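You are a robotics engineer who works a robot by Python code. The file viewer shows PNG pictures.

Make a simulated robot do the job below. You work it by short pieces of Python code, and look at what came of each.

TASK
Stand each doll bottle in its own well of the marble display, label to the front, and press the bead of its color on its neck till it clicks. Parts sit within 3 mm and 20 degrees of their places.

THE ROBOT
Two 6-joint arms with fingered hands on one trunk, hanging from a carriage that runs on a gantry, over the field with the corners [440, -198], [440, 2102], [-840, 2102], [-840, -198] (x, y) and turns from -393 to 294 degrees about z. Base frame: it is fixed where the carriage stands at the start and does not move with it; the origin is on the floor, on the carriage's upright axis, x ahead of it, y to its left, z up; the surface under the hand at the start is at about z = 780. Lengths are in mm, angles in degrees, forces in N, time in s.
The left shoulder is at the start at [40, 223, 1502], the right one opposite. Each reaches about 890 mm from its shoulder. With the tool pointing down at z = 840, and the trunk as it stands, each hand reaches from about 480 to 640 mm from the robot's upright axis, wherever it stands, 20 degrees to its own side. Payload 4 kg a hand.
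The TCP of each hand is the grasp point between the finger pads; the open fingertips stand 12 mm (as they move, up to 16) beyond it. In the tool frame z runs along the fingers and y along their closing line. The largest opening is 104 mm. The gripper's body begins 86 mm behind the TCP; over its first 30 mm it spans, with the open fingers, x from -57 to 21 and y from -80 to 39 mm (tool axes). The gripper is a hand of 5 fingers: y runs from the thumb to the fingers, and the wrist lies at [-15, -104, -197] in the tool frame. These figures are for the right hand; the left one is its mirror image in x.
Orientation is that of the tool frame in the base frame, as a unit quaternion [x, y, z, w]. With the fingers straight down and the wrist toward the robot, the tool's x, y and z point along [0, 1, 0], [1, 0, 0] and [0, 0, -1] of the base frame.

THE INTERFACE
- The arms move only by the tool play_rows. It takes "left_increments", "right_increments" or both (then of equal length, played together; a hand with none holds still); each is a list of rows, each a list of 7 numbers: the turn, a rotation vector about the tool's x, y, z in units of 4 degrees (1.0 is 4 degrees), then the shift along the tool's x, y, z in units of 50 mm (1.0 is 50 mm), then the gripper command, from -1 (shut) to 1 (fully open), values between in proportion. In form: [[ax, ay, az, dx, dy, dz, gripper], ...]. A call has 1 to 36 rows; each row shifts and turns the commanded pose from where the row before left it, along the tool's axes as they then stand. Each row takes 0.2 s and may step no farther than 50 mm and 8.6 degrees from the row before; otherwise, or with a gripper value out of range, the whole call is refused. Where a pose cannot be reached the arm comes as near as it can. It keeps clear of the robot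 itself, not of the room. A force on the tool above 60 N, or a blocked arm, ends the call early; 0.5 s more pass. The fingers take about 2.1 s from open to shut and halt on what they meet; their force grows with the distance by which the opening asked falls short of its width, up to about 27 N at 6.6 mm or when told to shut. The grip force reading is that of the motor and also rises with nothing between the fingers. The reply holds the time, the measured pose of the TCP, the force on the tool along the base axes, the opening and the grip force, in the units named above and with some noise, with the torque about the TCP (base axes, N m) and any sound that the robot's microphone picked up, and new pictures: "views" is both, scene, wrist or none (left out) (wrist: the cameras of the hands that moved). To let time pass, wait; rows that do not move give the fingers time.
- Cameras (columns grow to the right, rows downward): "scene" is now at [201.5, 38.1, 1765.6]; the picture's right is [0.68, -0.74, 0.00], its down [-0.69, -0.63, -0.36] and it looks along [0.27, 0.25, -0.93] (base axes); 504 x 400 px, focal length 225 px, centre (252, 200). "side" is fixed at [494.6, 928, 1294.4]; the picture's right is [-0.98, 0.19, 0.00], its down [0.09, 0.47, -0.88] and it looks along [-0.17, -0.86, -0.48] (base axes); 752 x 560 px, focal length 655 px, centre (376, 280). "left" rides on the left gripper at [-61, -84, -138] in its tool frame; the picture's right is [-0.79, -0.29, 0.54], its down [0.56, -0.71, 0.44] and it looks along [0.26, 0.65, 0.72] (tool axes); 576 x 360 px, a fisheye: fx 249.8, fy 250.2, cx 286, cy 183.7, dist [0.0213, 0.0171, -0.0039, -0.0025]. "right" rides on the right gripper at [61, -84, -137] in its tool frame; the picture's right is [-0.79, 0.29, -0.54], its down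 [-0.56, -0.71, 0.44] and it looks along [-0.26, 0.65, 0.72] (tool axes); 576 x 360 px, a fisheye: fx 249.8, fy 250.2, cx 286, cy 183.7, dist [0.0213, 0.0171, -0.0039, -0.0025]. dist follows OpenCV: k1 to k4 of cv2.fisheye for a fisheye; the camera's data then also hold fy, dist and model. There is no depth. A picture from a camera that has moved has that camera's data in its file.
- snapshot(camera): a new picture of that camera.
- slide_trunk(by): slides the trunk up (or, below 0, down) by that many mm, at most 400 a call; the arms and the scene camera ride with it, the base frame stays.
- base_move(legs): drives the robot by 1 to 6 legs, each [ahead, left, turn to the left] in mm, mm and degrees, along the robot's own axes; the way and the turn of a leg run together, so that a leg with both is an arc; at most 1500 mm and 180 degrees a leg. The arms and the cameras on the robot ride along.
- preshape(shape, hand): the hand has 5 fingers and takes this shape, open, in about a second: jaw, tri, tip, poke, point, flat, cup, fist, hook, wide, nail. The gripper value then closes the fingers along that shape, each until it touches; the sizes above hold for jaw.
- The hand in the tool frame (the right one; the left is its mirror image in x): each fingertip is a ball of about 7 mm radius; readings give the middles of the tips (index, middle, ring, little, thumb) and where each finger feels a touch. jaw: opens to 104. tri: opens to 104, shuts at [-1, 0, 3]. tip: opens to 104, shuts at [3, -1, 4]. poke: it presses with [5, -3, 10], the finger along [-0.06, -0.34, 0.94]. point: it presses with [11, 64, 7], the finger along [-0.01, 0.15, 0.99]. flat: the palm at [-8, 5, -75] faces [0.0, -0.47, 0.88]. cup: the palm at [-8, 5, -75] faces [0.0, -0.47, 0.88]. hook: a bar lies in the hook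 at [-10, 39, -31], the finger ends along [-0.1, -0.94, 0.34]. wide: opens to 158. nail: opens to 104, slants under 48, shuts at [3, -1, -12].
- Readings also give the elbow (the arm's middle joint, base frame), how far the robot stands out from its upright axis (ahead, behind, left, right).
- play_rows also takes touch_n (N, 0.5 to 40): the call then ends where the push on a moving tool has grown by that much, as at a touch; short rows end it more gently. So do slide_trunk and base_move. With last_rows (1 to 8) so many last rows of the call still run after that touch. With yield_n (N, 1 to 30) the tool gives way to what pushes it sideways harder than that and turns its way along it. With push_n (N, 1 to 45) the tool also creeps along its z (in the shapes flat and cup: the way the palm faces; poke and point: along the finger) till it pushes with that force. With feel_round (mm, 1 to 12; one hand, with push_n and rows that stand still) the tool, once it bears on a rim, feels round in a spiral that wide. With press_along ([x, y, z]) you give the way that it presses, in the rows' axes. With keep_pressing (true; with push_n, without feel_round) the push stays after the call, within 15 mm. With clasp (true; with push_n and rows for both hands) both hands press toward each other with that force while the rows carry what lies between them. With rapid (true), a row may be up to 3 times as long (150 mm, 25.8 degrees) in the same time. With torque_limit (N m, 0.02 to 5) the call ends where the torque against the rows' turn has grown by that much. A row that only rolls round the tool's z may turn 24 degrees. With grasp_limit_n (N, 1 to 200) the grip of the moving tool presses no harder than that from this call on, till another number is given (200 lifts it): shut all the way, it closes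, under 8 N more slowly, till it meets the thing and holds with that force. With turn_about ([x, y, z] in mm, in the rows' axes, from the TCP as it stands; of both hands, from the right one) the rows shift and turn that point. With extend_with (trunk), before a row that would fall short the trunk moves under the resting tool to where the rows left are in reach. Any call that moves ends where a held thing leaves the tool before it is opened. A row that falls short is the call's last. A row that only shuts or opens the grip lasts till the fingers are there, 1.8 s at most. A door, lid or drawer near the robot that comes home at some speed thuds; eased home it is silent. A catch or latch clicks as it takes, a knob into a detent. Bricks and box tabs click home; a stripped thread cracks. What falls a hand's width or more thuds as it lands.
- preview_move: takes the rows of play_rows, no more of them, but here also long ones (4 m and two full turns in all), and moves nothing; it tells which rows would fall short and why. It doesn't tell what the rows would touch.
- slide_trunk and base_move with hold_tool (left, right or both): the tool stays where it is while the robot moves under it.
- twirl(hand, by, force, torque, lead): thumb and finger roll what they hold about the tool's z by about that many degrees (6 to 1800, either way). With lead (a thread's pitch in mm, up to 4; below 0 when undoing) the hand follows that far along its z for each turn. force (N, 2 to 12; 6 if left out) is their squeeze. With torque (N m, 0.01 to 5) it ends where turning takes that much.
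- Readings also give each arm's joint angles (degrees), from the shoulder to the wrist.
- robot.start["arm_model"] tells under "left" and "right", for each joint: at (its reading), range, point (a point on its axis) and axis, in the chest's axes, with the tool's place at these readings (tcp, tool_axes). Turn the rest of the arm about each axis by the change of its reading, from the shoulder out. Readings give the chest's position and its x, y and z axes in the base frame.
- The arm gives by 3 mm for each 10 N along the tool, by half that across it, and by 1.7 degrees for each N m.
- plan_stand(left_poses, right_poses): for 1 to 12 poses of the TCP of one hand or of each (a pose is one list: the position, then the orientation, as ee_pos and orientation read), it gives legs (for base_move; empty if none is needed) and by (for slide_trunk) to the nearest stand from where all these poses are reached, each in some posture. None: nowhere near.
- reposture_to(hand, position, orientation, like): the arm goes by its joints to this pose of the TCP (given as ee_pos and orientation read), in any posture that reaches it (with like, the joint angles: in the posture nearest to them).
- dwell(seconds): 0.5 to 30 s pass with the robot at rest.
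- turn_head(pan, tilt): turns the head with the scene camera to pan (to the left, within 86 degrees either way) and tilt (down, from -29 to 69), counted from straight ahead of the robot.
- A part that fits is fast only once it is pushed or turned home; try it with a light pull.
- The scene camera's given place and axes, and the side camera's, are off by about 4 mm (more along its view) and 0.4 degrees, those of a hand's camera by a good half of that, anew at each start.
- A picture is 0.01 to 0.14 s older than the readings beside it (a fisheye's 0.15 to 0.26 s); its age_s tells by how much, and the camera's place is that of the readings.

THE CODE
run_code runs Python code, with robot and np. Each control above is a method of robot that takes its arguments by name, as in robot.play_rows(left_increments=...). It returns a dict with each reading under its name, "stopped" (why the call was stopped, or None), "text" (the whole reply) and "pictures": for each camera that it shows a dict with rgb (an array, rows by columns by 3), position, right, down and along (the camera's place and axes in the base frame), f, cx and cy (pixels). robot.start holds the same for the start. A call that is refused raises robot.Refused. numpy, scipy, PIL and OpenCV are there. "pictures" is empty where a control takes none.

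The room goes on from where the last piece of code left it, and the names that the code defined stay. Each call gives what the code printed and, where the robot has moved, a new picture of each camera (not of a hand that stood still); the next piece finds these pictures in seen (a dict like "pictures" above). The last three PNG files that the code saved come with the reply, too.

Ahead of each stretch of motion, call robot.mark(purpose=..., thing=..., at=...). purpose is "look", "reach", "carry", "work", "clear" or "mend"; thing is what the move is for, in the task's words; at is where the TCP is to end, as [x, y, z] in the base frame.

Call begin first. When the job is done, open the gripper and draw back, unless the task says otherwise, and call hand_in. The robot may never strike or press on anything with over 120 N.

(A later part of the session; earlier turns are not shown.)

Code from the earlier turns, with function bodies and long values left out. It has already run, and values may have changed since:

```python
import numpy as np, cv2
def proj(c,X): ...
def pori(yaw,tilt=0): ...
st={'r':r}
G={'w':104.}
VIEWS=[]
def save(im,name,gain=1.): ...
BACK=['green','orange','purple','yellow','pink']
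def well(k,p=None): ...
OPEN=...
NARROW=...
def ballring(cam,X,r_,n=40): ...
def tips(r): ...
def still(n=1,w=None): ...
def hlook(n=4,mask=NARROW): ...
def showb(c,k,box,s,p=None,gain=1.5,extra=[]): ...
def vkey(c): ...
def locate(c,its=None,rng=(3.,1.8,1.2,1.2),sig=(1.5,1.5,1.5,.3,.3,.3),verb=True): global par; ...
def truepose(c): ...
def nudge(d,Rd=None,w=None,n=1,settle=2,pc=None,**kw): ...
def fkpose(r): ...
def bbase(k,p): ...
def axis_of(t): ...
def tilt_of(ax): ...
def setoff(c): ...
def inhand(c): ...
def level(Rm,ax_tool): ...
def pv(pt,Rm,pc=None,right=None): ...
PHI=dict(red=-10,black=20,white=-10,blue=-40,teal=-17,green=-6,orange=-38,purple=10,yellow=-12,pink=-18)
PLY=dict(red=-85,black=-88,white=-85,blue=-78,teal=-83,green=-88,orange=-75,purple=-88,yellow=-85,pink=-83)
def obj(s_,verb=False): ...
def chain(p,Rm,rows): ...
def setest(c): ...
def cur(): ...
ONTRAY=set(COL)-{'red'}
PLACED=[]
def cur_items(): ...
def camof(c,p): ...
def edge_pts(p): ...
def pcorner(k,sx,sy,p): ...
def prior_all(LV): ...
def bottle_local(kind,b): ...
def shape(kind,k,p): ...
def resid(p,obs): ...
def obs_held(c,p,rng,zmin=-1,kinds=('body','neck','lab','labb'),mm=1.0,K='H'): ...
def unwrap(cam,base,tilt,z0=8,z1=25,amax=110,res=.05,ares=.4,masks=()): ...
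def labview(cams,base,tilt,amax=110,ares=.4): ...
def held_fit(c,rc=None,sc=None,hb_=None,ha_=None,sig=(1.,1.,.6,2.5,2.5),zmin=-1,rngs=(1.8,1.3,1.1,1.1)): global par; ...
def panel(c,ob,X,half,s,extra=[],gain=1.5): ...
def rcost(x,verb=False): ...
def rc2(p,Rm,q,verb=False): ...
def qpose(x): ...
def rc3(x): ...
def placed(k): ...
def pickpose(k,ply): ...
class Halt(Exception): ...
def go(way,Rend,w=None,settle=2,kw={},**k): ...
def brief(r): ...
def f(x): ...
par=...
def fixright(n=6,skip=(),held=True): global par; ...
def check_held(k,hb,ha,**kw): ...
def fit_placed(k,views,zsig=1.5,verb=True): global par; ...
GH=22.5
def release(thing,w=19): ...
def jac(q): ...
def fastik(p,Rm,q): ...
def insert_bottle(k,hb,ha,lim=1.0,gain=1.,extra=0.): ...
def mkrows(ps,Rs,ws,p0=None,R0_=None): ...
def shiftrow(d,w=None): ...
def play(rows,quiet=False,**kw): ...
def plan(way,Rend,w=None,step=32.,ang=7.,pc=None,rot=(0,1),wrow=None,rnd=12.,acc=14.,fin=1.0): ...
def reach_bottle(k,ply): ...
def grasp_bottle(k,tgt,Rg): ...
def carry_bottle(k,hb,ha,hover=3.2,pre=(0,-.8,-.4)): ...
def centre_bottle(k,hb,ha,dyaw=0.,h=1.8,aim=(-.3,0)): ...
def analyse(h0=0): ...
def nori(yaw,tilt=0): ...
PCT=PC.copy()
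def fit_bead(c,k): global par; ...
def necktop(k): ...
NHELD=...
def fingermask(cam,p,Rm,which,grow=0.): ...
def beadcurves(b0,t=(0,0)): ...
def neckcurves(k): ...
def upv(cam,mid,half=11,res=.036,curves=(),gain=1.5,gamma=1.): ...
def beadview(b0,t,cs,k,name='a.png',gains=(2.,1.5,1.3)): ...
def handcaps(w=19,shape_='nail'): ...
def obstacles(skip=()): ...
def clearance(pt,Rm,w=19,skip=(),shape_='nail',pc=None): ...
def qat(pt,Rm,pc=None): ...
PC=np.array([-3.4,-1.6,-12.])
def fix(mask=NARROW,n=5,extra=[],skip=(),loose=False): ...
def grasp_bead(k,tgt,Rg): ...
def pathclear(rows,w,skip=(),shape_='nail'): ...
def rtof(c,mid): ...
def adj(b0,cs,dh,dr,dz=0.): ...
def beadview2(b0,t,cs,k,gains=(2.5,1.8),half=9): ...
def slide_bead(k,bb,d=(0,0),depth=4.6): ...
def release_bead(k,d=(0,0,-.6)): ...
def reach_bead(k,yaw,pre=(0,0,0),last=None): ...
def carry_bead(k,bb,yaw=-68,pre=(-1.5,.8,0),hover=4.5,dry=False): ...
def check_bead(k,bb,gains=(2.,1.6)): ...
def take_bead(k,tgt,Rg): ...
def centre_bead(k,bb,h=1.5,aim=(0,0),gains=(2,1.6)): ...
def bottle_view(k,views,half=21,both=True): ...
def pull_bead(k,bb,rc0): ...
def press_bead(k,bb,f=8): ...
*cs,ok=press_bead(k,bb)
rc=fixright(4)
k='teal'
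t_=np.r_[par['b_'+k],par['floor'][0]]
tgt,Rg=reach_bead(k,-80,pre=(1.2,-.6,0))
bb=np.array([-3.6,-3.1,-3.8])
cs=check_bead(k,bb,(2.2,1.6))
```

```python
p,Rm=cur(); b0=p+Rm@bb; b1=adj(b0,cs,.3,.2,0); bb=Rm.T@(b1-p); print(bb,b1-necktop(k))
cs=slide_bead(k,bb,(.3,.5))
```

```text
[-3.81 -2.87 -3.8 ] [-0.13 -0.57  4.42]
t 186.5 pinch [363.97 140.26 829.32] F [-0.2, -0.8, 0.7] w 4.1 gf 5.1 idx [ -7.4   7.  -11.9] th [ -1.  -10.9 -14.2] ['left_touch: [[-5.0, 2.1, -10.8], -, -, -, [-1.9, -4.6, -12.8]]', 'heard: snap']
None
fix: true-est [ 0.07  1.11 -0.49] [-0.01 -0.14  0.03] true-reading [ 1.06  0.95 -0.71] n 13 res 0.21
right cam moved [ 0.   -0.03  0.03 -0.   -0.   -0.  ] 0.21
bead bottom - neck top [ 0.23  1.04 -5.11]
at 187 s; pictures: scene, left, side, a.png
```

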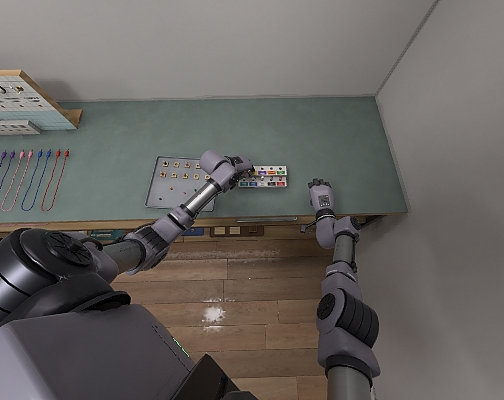

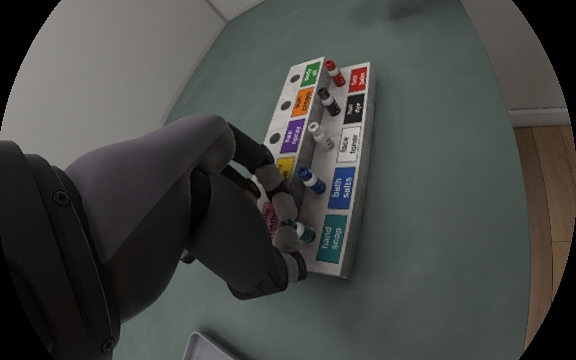

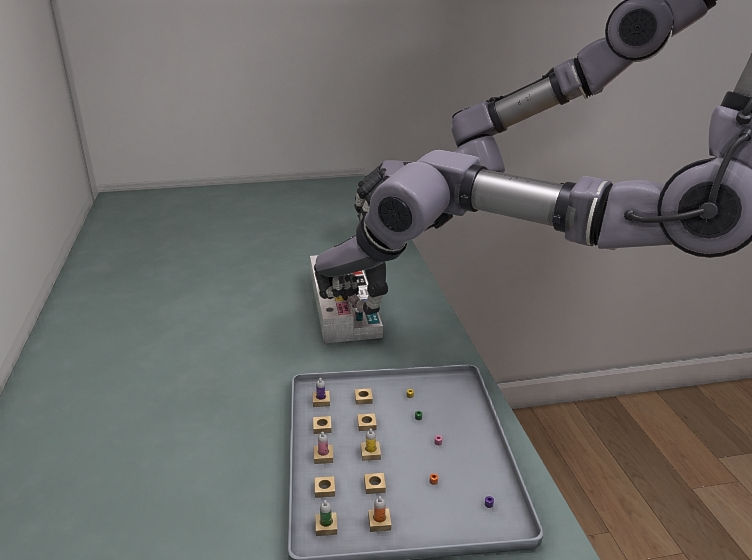

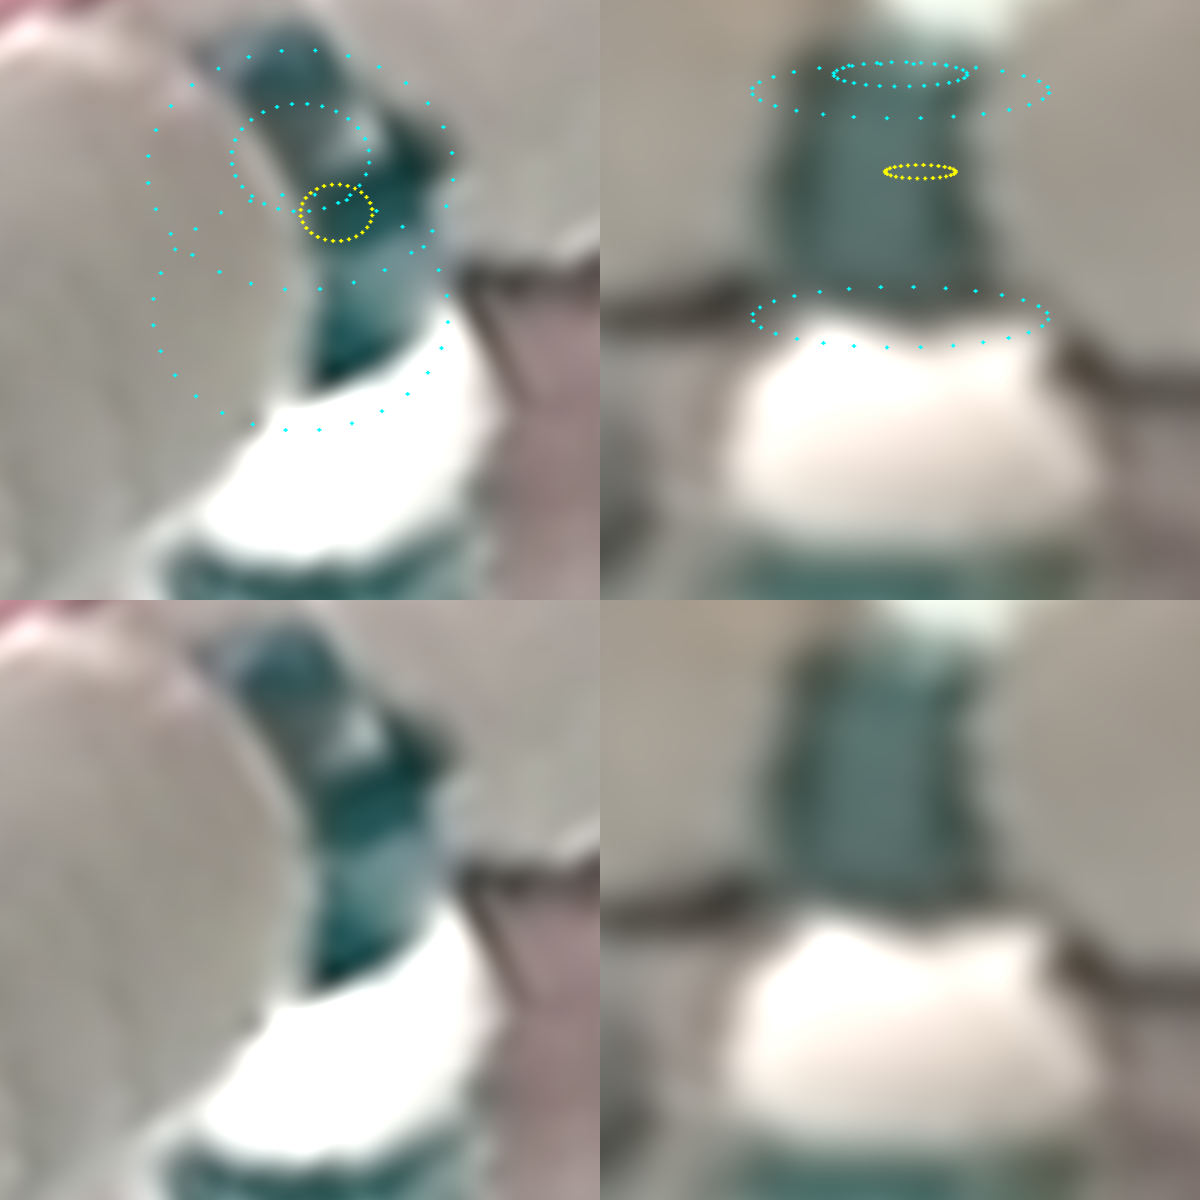

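```python
def pull_bead(k,bb,rc0,L=6.6,d=(0,0)):
    r=play([shiftrow((d[0],d[1],L*.4)),shiftrow((0,0,L*.36)),shiftrow((0,0,L*.24))]+still(3))
    c=fix(NHELD,5); rc=fixright(5,skip=[k]); p,Rm=cur(); b0=p+Rm@bb; print('bead bottom - neck top',b0-necktop(k))
    save(bottle_view(k,[rc0,rc]),'b.png'); return c,rc
cs2=pull_bead(k,bb,cs[1],L=3.,d=(0,-.4))
```

```text
t 187.8 pinch [363.87 140.46 830.12] F [0.3, -0.2, -0.8] w 4.0 gf 4.7 idx [ -7.4   7.  -11.9] th [ -0.5 -10.6 -12.4] ['left_mean force: [0.06, -0.23, 0.43]', 'left_touch: [[-4.2, 2.4, -10.5], -, -, -, [-2.0, -5.2, -12.4]]']
fix: true-est [-0.03 -0.14 -1.32] [-0.    0.12  0.01] true-reading [1.13 0.21 0.17] n 12 res 0.21
right cam moved [-0.   -0.01 -0.04 -0.   -0.    0.  ] 0.22
bead bottom - neck top [ 0.21  0.5  -3.42]
at 188 s; pictures: scene, side, b.png
```

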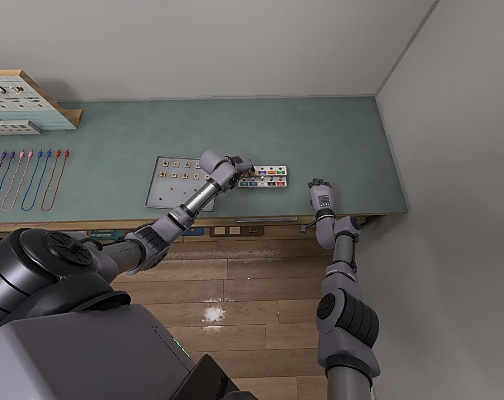

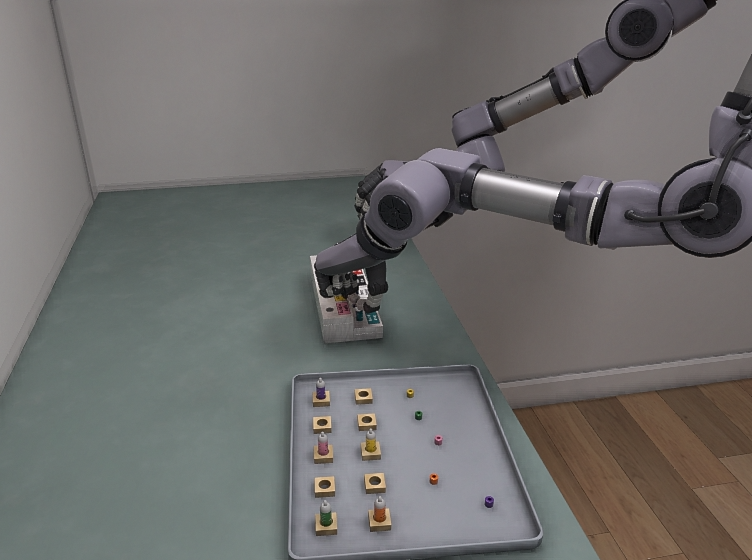

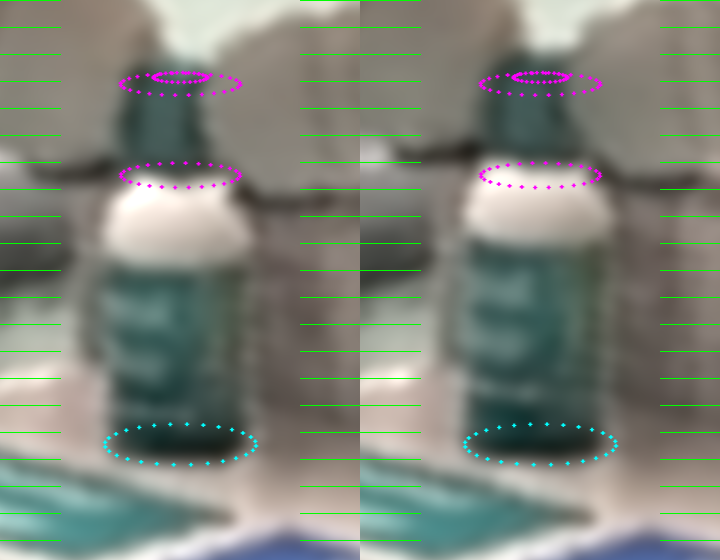

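```python
release_bead(k,(0,-.2,-1.8))
rc=fixright(4); save(bottle_view(k,[rc]),'b.png')
print(len(VIEWS),ONTRAY,PHI,PLY)
for kk in BACK:
    b_,t_=bbase(kk,par); L=[]
    for i,v in enumerate(VIEWS):
        if v.get('name')!='left' or 'pose' not in v: continue
        cam=camof(v,par); d=cam['position']-(b_+[0,0,18]); D=np.linalg.norm(d)
        uv=proj(cam,b_+[0,0,18])[0]
        if D<260 and 0<uv[0]<576 and 0<uv[1]<360: L.append((round(D),i,round(np.degrees(np.arctan2(-d[1],-d[0]))),round(np.degrees(np.arcsin(d[2]/D))),np.round(uv).astype(int).tolist()))
    print(kk,sorted(L)[:40:3])
```

```text
t 189.7 pinch [363.27 140.66 828.32] F [-0.6, -0.5, 0.2] w 14.2 gf 0.0 idx [ -7.   13.5 -11.6] th [  0.8 -16.2 -13.5] ['left_mean force: [0.18, 0.05, 0.04]']
right cam moved [ 0.02  0.05 -0.05  0.    0.    0.  ] 0.21
131 {'yellow', 'green', 'orange', 'pink', 'purple'} {'red': -10, 'black': 12, 'white': 2, 'blue': -47, 'teal': -26, 'green': -6, 'orange': -38, 'purple': 10, 'yellow': -12, 'pink': -18} {'red': -85, 'black': -88, 'white': -85, 'blue': -78, 'teal': -83, 'green': -88, 'orange': -75, 'purple': -88, 'yellow': -85, 'pink': -83}
green [(159, 6, -19, 51, [306, 302]), (161, 4, -19, 50, [303, 300]), (194, 84, -42, 36, [184, 340]), (205, 85, -42, 40, [204, 340])]
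orange [(133, 41, 68, 81, [509, 340]), (134, 9, -33, 67, [384, 281]), (167, 0, -20, 71, [399, 297]), (173, 81, -55, 45, [231, 297]), (192, 11, -20, 65, [374, 342]), (249, 59, 11, 27, [144, 357]), (257, 55, 11, 30, [160, 357])]
purple [(217, 22, -16, 37, [260, 231]), (257, 99, -62, 26, [153, 253])]
yellow [(152, 41, -91, 60, [372, 227]), (172, 98, -57, 45, [230, 293]), (178, 9, -74, 44, [351, 143]), (200, 0, -70, 52, [377, 170]), (233, 84, -74, 29, [181, 213]), (242, 85, -74, 33, [196, 220]), (244, 57, -14, 28, [162, 254]), (251, 111, 14, 29, [158, 300])]
pink [(163, 41, -58, 54, [320, 291]), (198, 6, -56, 39, [296, 176]), (199, 4, -56, 38, [293, 175]), (219, 2, -52, 46, [323, 192]), (246, 11, -47, 45, [283, 274])]
at 190 s; pictures: scene, left, side, b.png
```

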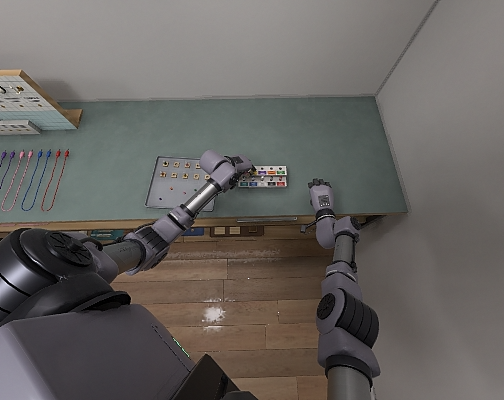

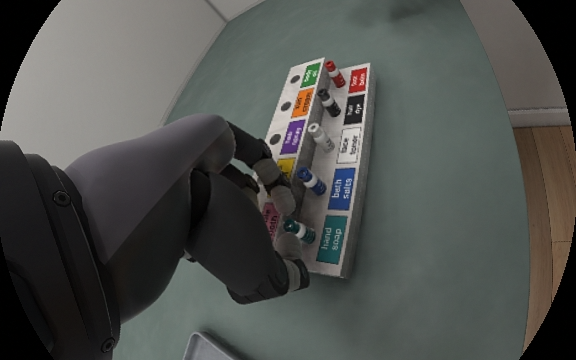

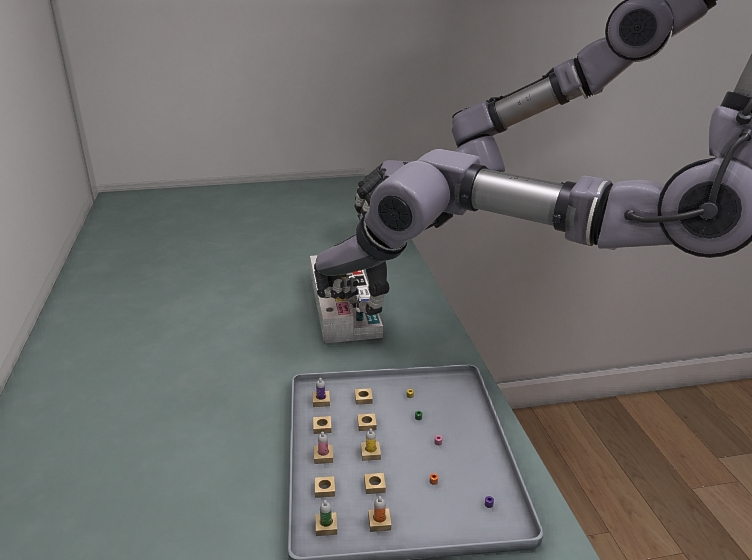

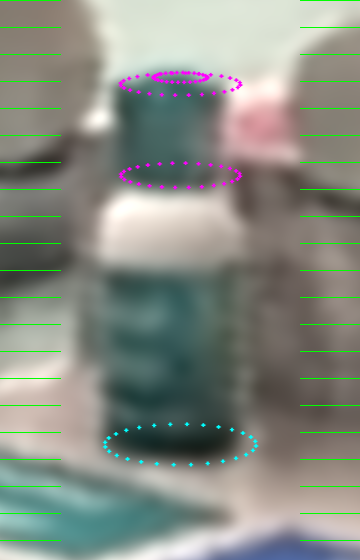

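```python
sel={'green':[6,84,85],'orange':[81,59,55],'purple':[22,99,111],'yellow':[98,57,111],'pink':[6,99,98]}
rows_=[np.hstack(labview([camof(VIEWS[i],par) for i in sel[kk]],*bbase(kk,par))) for kk in BACK]
save(np.vstack(rows_),'a.png')
```

```text
at 190 s; pictures: a.png
```

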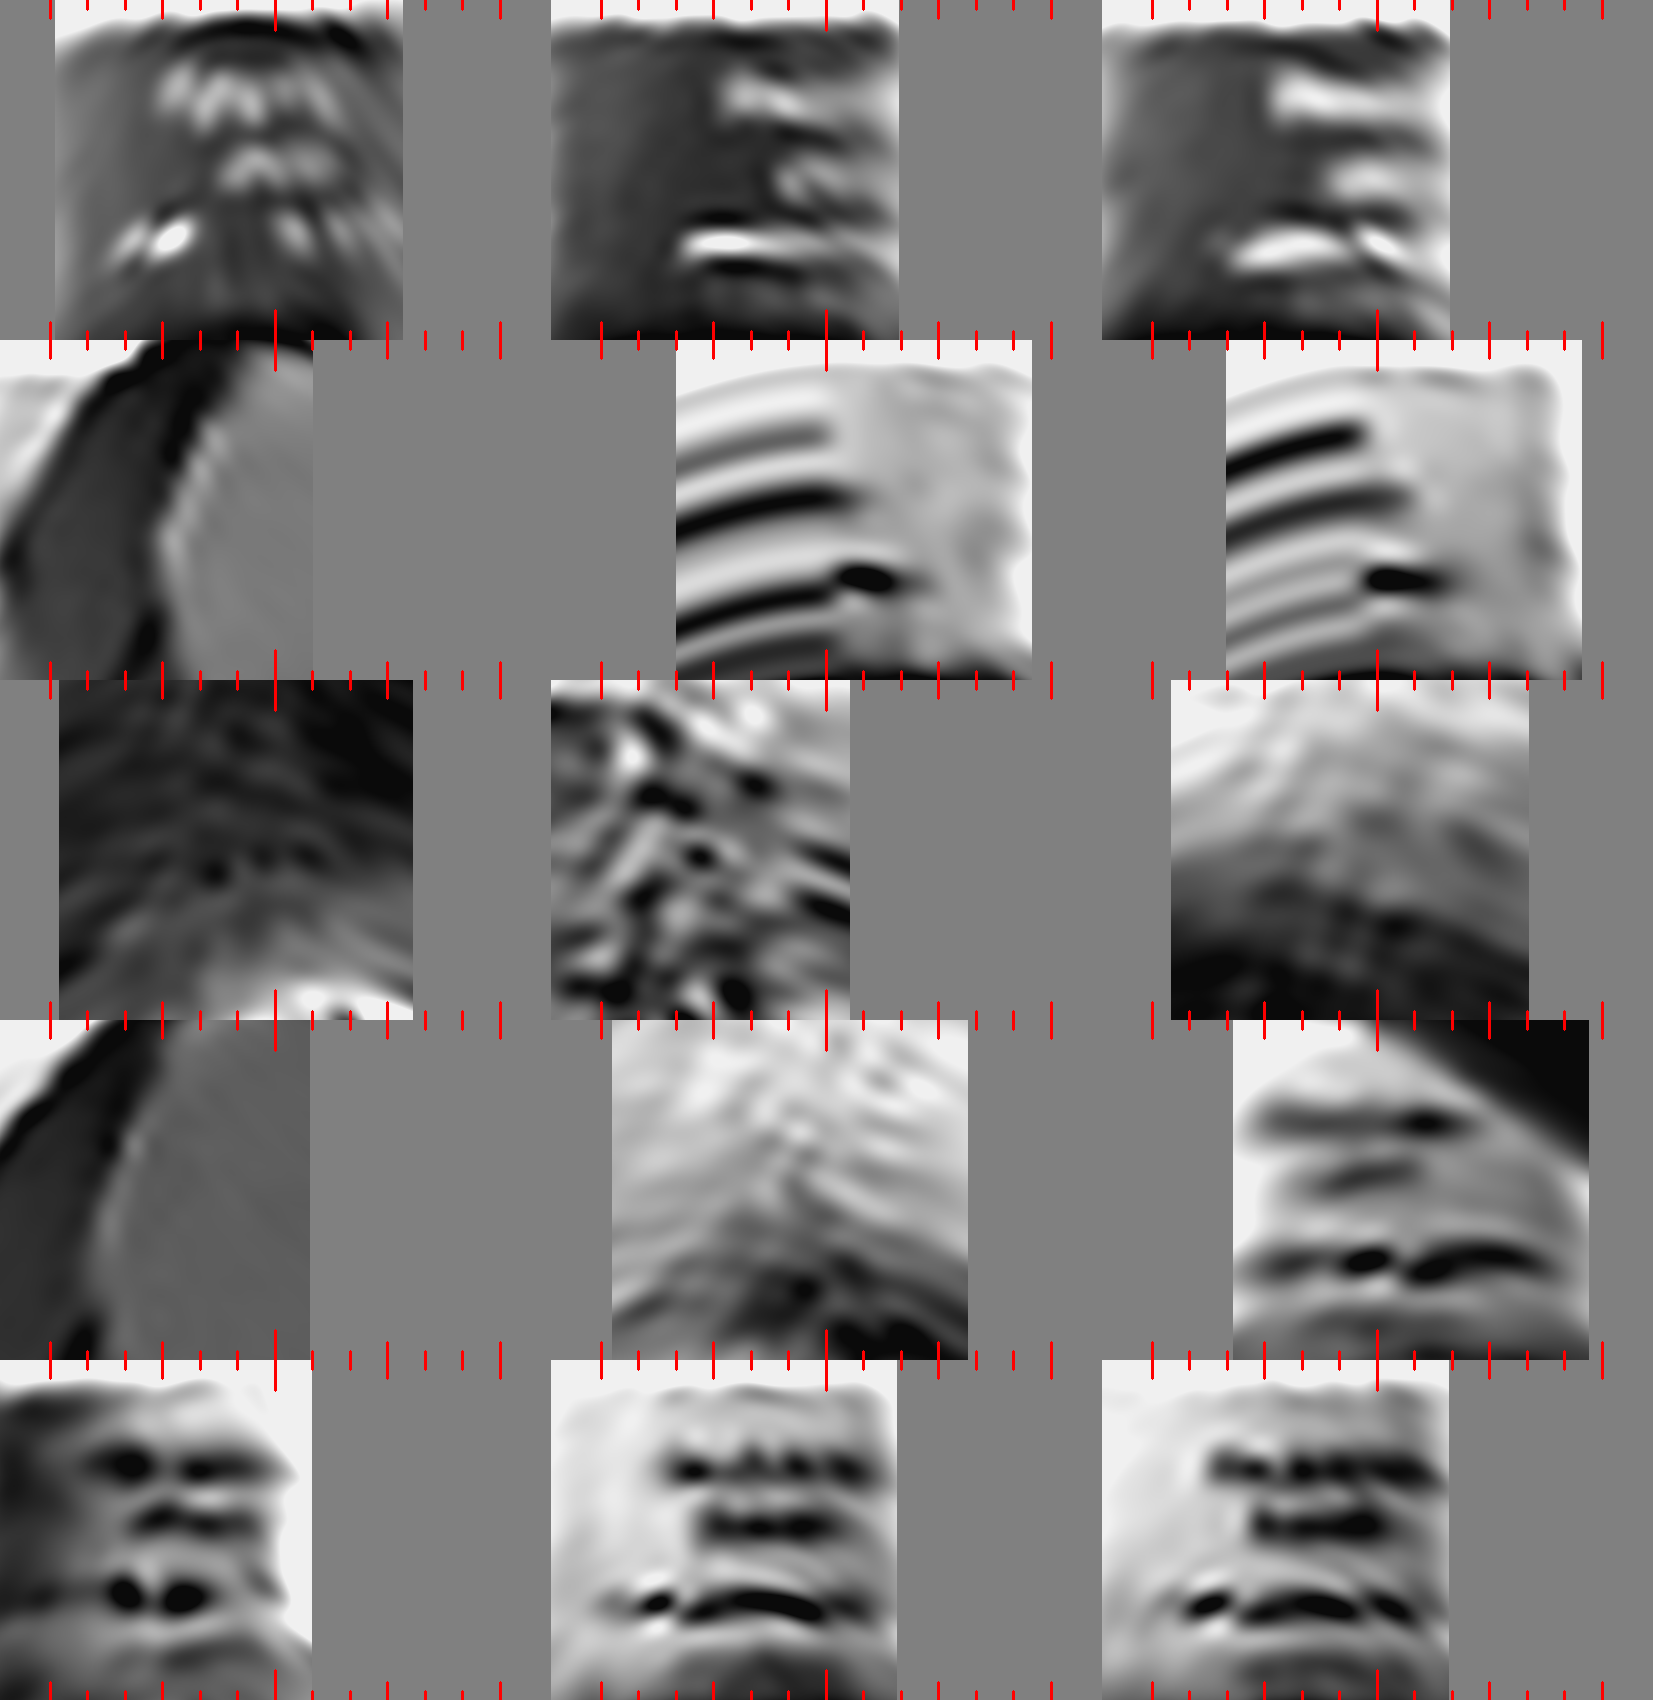

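```python
PHI.update(green=-8,orange=-33,yellow=-9,pink=-29,purple=5)
print(PCT)
sv_=(set(ONTRAY),list(PLACED),dict(par))
for kk in BACK:
    out=[]
    for ply in (-100,-90,-80,-70,-60):
        t_,R_=pickpose(kk,ply); cp=clearance(t_,R_,19,[('bottle',kk)],'tip',PCT); qp=qat(t_,R_,PCT)
        t2=well(kk)+[0,0,GH-9.27]; R2=pori(ply,10); cq=clearance(t2,R2,19,[('bottle',kk)],'tip',PCT); q2=qat(t2,R2,PCT)
        print(kk,ply,cp,qp[0][3:],qp[1],'|',cq,q2[0][3:],q2[1])
    ONTRAY.discard(kk); placed(kk)
ONTRAY.clear(); ONTRAY.update(sv_[0]); PLACED[:]=sv_[1]; par=sv_[2]
```

```text
[-3.4 -0.9  3.3]
green -100 (np.float64(7.1), 'green holder') [ 100.  -72. -123.] 2.4 | (np.float64(32.6), 'black top') [ 33. -54. -57.] 0.0
green -90 (np.float64(7.1), 'green holder') [ 111.  -58. -107.] 0.0 | (np.float64(28.9), 'black top') [ 23. -50. -44.] 0.0
green -80 (np.float64(7.1), 'green holder') [115. -45. -95.] 0.0 | (np.float64(25.8), 'black top') [ 12. -46. -30.] 0.0
green -70 (np.float64(7.1), 'green holder') [113. -32. -80.] 0.0 | (np.float64(23.6), 'black top') [ -1. -43. -14.] 0.0
green -60 (np.float64(7.1), 'green holder') [ 97. -21. -57.] 0.0 | (np.float64(21.8), 'red top') [-14. -42.   2.] 0.0
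orange -100 (np.float64(7.1), 'orange holder') [  91.  -86. -140.] 1.3 | (np.float64(2.1), 'green') [ 36. -57. -57.] 0.0
orange -90 (np.float64(7.1), 'orange holder') [ 107.  -75. -125.] 0.0 | (np.float64(1.7), 'green') [ 27. -52. -44.] 0.0
orange -80 (np.float64(7.1), 'orange holder') [ 116.  -63. -116.] 0.0 | (np.float64(2.9), 'green') [ 16. -49. -31.] 0.0
orange -70 (np.float64(7.1), 'orange holder') [ 123.  -51. -108.] 0.0 | (np.float64(5.4), 'green') [  4. -46. -16.] 0.0
orange -60 (np.float64(7.1), 'orange holder') [ 127.  -39. -101.] 0.0 | (np.float64(8.8), 'green') [ -9. -45.  -1.] 0.0
purple -100 (np.float64(7.0), 'purple holder') [ 74. -45. -65.] 0.0 | (np.float64(2.1), 'orange') [ 40. -58. -56.] 0.0
purple -90 (np.float64(7.0), 'purple holder') [ 63. -39. -48.] 0.0 | (np.float64(1.7), 'orange') [ 31. -53. -44.] 0.0
purple -80 (np.float64(7.0), 'purple holder') [ 48. -36. -30.] 0.0 | (np.float64(2.9), 'orange') [ 20. -50. -31.] 0.0
purple -70 (np.float64(7.0), 'purple holder') [ 32. -34. -12.] 0.0 | (np.float64(5.4), 'orange') [  8. -48. -17.] 0.0
purple -60 (np.float64(7.0), 'purple holder') [ 16. -35.   6.] 0.0 | (np.float64(8.8), 'orange') [ -5. -46.  -2.] 0.0
yellow -100 (np.float64(7.1), 'yellow holder') [104. -49. -94.] 0.0 | (np.float64(2.1), 'purple') [ 45. -58. -56.] 0.0
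yellow -90 (np.float64(7.1), 'yellow holder') [102. -38. -82.] 0.0 | (np.float64(1.7), 'purple') [ 35. -54. -44.] 0.0
yellow -80 (np.float64(7.1), 'yellow holder') [ 91. -28. -64.] 0.0 | (np.float64(2.9), 'purple') [ 24. -50. -31.] 0.0
yellow -70 (np.float64(7.1), 'yellow holder') [ 70. -22. -39.] 0.0 | (np.float64(5.4), 'purple') [ 12. -48. -17.] 0.0
yellow -60 (np.float64(7.1), 'yellow holder') [ 45. -20. -12.] 0.0 | (np.float64(8.8), 'purple') [ -0. -47.  -3.] 0.0
pink -100 (np.float64(7.1), 'pink holder') [  82.  -81. -129.] 1.3 | (np.float64(2.1), 'yellow') [ 50. -57. -56.] 0.0
pink -90 (np.float64(7.1), 'pink holder') [  94.  -71. -111.] 0.0 | (np.float64(1.7), 'yellow') [ 40. -53. -43.] 0.0
pink -80 (np.float64(7.1), 'pink holder') [ 98. -60. -99.] 0.0 | (np.float64(2.9), 'yellow') [ 29. -50. -30.] 0.0
pink -70 (np.float64(7.1), 'pink holder') [ 98. -49. -87.] 0.0 | (np.float64(5.4), 'yellow') [ 16. -48. -17.] 0.0
pink -60 (np.float64(7.0), 'pink holder') [ 92. -38. -72.] 0.0 | (np.float64(8.8), 'yellow') [  4. -48.  -3.] 0.0
at 190 s; pictures: none, as the robot has not moved
```

```python
PLY.update(green=-72,orange=-68,purple=-68,yellow=-72,pink=-68)
k='green'; PCN=PC.copy()
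p,Rm=cur(); pc0=p+Rm@PCT; tgt,Rg=pickpose(k,PLY[k])
way=[np.r_[pc0[:2],pc0[2]+30],np.r_[tgt[:2],862],np.r_[tgt[:2],852]]
kw=dict(pc=PCT,rot=(.12,.9),rnd=14,step=45,fin=3.)
print(pc0,tgt,[x for x in pathclear(plan(way,Rg,**kw),14.5) if x[0]<12])
robot.mark(purpose="reach",thing="green doll bottle",at=[round(float(v),1) for v in tgt-Rg@PCT])
go(way,Rg,settle=0,**kw)
r=robot.preshape(shape='tip',hand='left'); st['r']=r; G['w']=104; PC=PCT.copy(); brief(r)
c=fix(OPEN,5)
print('pinch - target',cur()[0]+cur()[1]@PC-tgt)
save(np.hstack([showb(c,k,(280,200,360,285),8),np.vstack(labview([camof(c,par)],*bbase(k,par))+[np.zeros((340,551,3),np.uint8)])]),'c.png')
```

```text
[365.36 139.92 813.17] [456.   484.24 805.54] [(np.float64(6.9), 'teal top')]
t 192.7 pinch [450.4  484.97 867.06] F [-0.4, 0.3, -0.6] w 14.3 gf 0.1 idx [ -7.   13.5 -11.6] th [  0.8 -16.2 -13.5] []
   rows 13 reading-est [-2.61  0.    0.04]
t 193.6 pinch [453.68 484.26 852.44] F [-0.2, -1.0, -0.2] w 95.8 gf 0.1 idx [-11.7  56.5   4.3] th [  0.  -56.7   1.7] []
fix: true-est [-2.14 -0.01  0.59] [0.1  0.2  0.02] true-reading [ 0.17 -0.01  0.15] n 38 res 0.19
pinch - target [-2.15 -0.   47.06]
at 194 s; pictures: scene, left, side, c.png
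```

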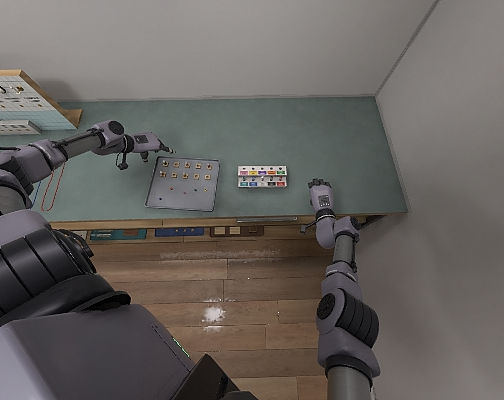

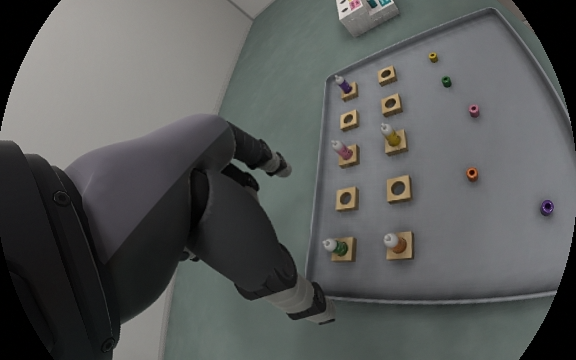

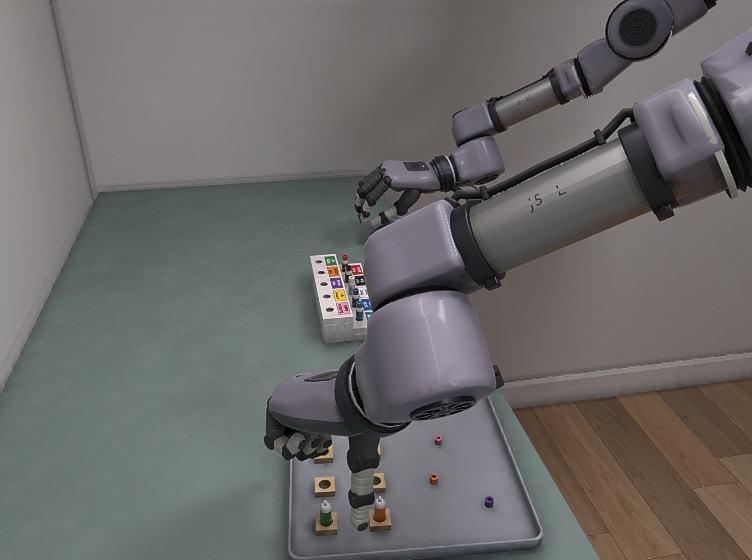

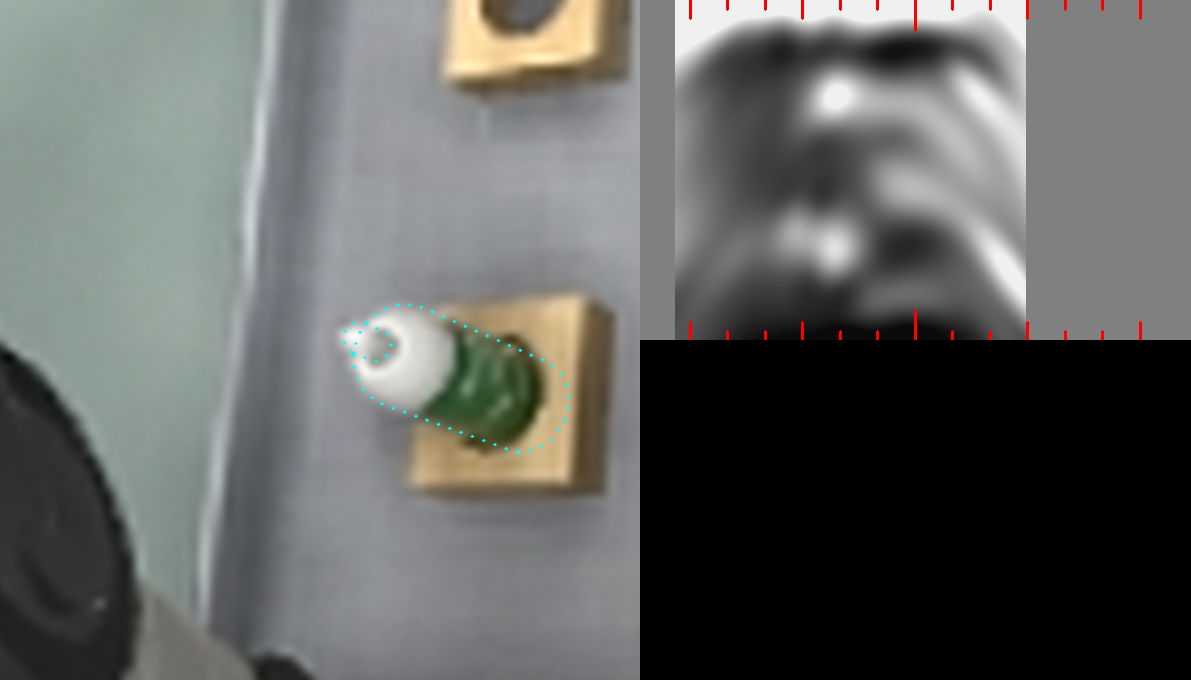

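```python
VOPEN=c
r=go([tgt+[0,0,6]],Rg,w=19,step=5,fin=1.5,settle=3)
c=fix(NARROW,5); print('pinch - target',cur()[0]+cur()[1]@PC-tgt)
save(np.hstack([showb(c,k,(265,190,345,275),8),np.vstack(labview([camof(c,par)],*bbase(k,par))+labview([camof(VOPEN,par)],*bbase('purple',par)))]),'c.png')
```

```text
t 196.5 pinch [457.12 484.05 812.32] F [0.4, 0.4, 0.3] w 18.3 gf 0.1 idx [-7.8 16.6  3.8] th [ -0.7 -16.    3.6] ['left_mean force: [0.08, -0.39, 0.06]']
   rows 13 reading-est [ 1.09 -0.2   0.8 ]
fix: true-est [0.88 0.12 0.61] [-0.06 -0.28 -0.04] true-reading [-0.2   0.32 -0.19] n 38 res 0.18
pinch - target [0.9  0.12 6.59]
at 197 s; pictures: scene, left, side, c.png
```

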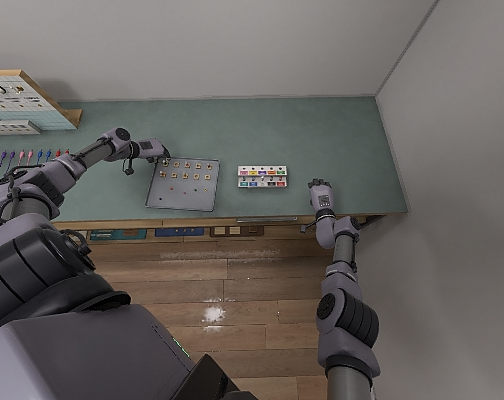

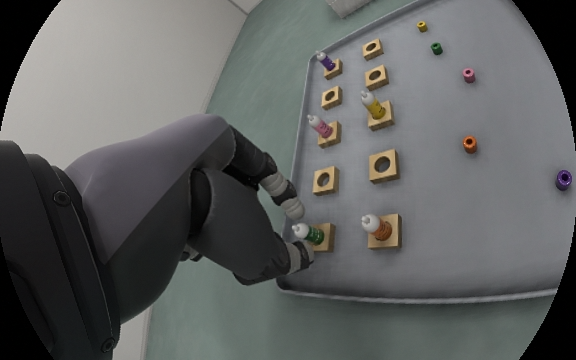

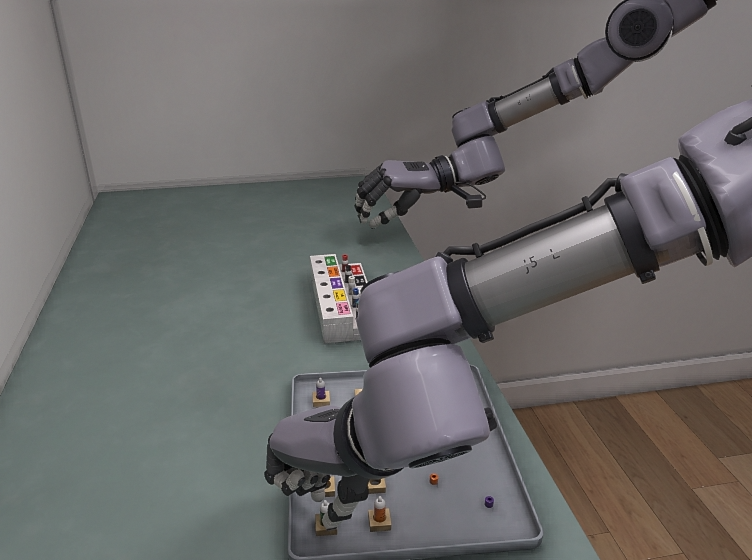

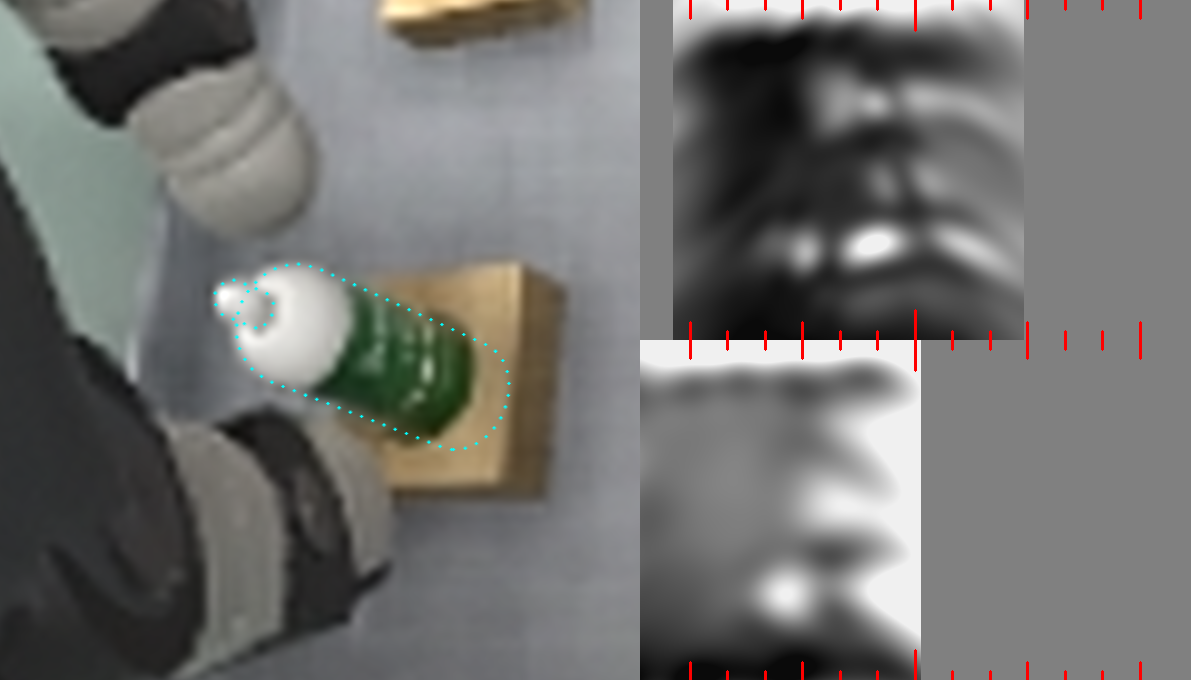

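```python
PHI['purple']=-6
hb,ha=grasp_bottle(k,tgt,Rg)
carry_bottle(k,hb,ha,pre=(-1.0,-.5,-.4))
c,rc,hb,ha=check_held(k,hb,ha)
```

```text
t 198.9 pinch [456.07 484.04 804.15] F [-0.3, -1.2, -0.1] w 5.6 gf 8.0 idx [-5.7  8.   4.1] th [  0.6 -11.    3.1] ['left_mean force: [0.01, -0.17, 0.21]', 'left_touch: [[-5.4, 3.9, 4.3], -, -, -, [-1.4, -7.2, 3.3]]']
t 203.5 pinch [404.07 -12.2  844.45] F [0.6, -1.2, 0.3] w 4.2 gf 8.0 idx [-5.7  8.   4.1] th [  0.2 -10.9   3.5] ['left_mean force: [-0.34, 0.06, -0.06]', 'left_touch: [[-5.3, 4.0, 3.4], -, -, -, [-1.2, -6.7, 3.2]]']
   rows 22 reading-est [ 1.76  0.03 -1.11]
fix: true-est [ 2.31 -0.31 -1.21] [-0.2   0.12 -0.15] true-reading [ 0.54 -0.33 -0.11] n 7 res 0.24
right cam moved [ 0.05 -0.01  0.02  0.   -0.   -0.  ] 0.19
held [403.89 -11.22 822.3    0.95  -1.09] moved in hand [-0.66  1.41  0.45  0.84 -1.29] sd [0.24 0.15 0.17 0.69 0.49] 0.21
foot - well [0.59 0.52 2.05]
at 204 s; pictures: scene, left, side, a.png
```

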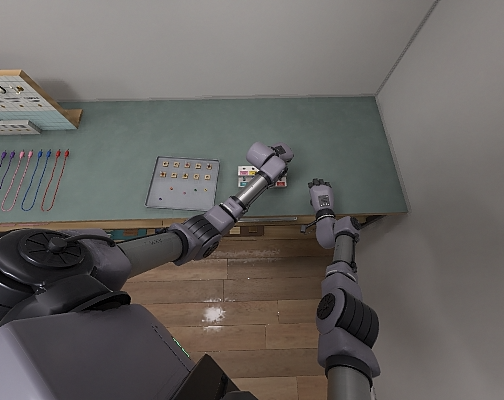

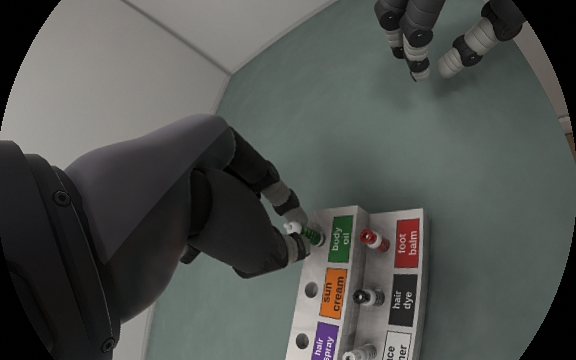

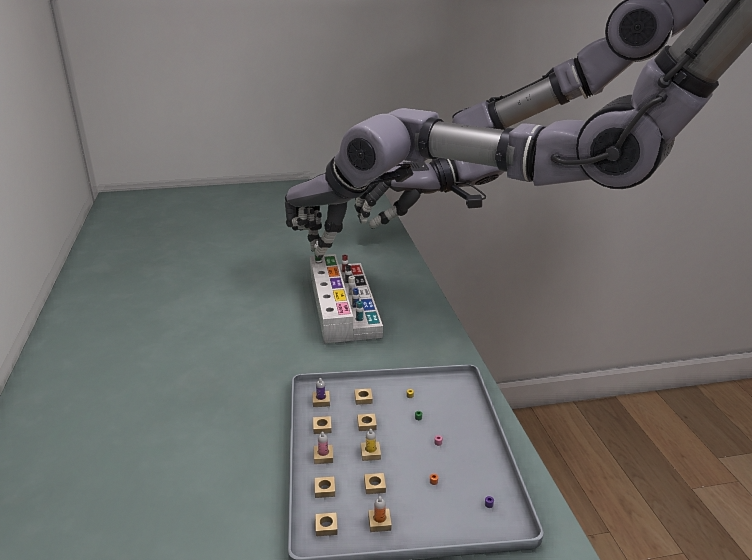

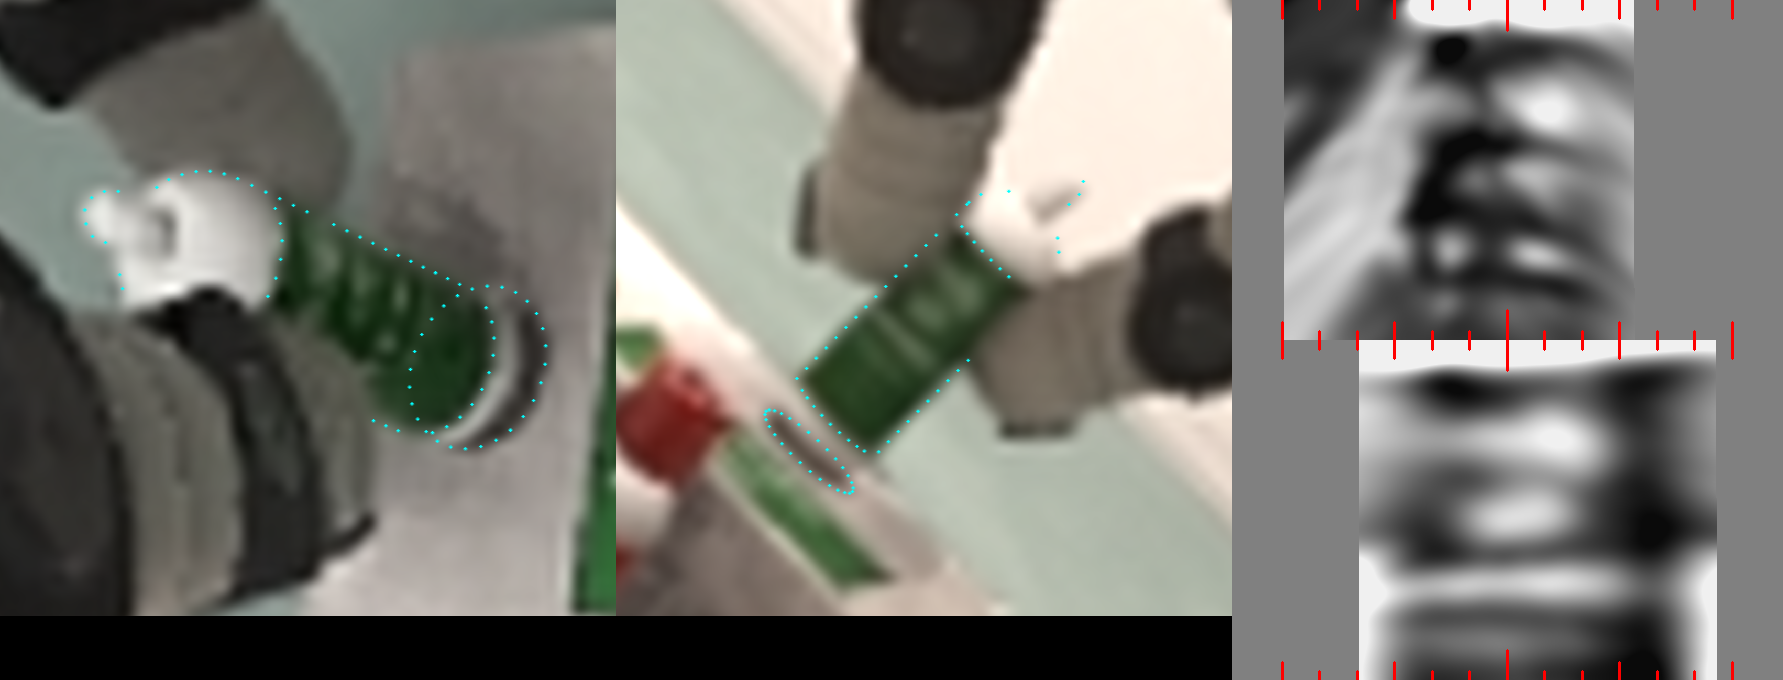

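```python
insert_bottle(k,hb,ha,gain=.6)
```

```text
t 205.3 pinch [402.37 -12.9  833.65] F [0.2, 0.8, 0.3] w 4.2 gf 7.7 idx [-5.7  8.   4.1] th [  0.2 -10.9   3.5] ['left_touch: [[-5.0, 4.1, 4.4], -, -, -, [-0.8, -6.1, 3.2]]']
fix: true-est [-0.38  0.57  0.75] [-0.05  0.02  0.  ] true-reading [1.51 0.62 0.2 ] n 7 res 0.28
right cam moved [ 0.03  0.08 -0.   -0.   -0.    0.01] 0.19
held [403.19 -11.21 812.27   0.04  -0.02] moved in hand [ 0.04 -0.23  0.47 -0.94  1.02] sd [0.59 0.33 0.24 1.34 0.79] 0.29
foot - well [-0.11  0.53 -7.98]
at 205 s; pictures: scene, left, side, b.png
```

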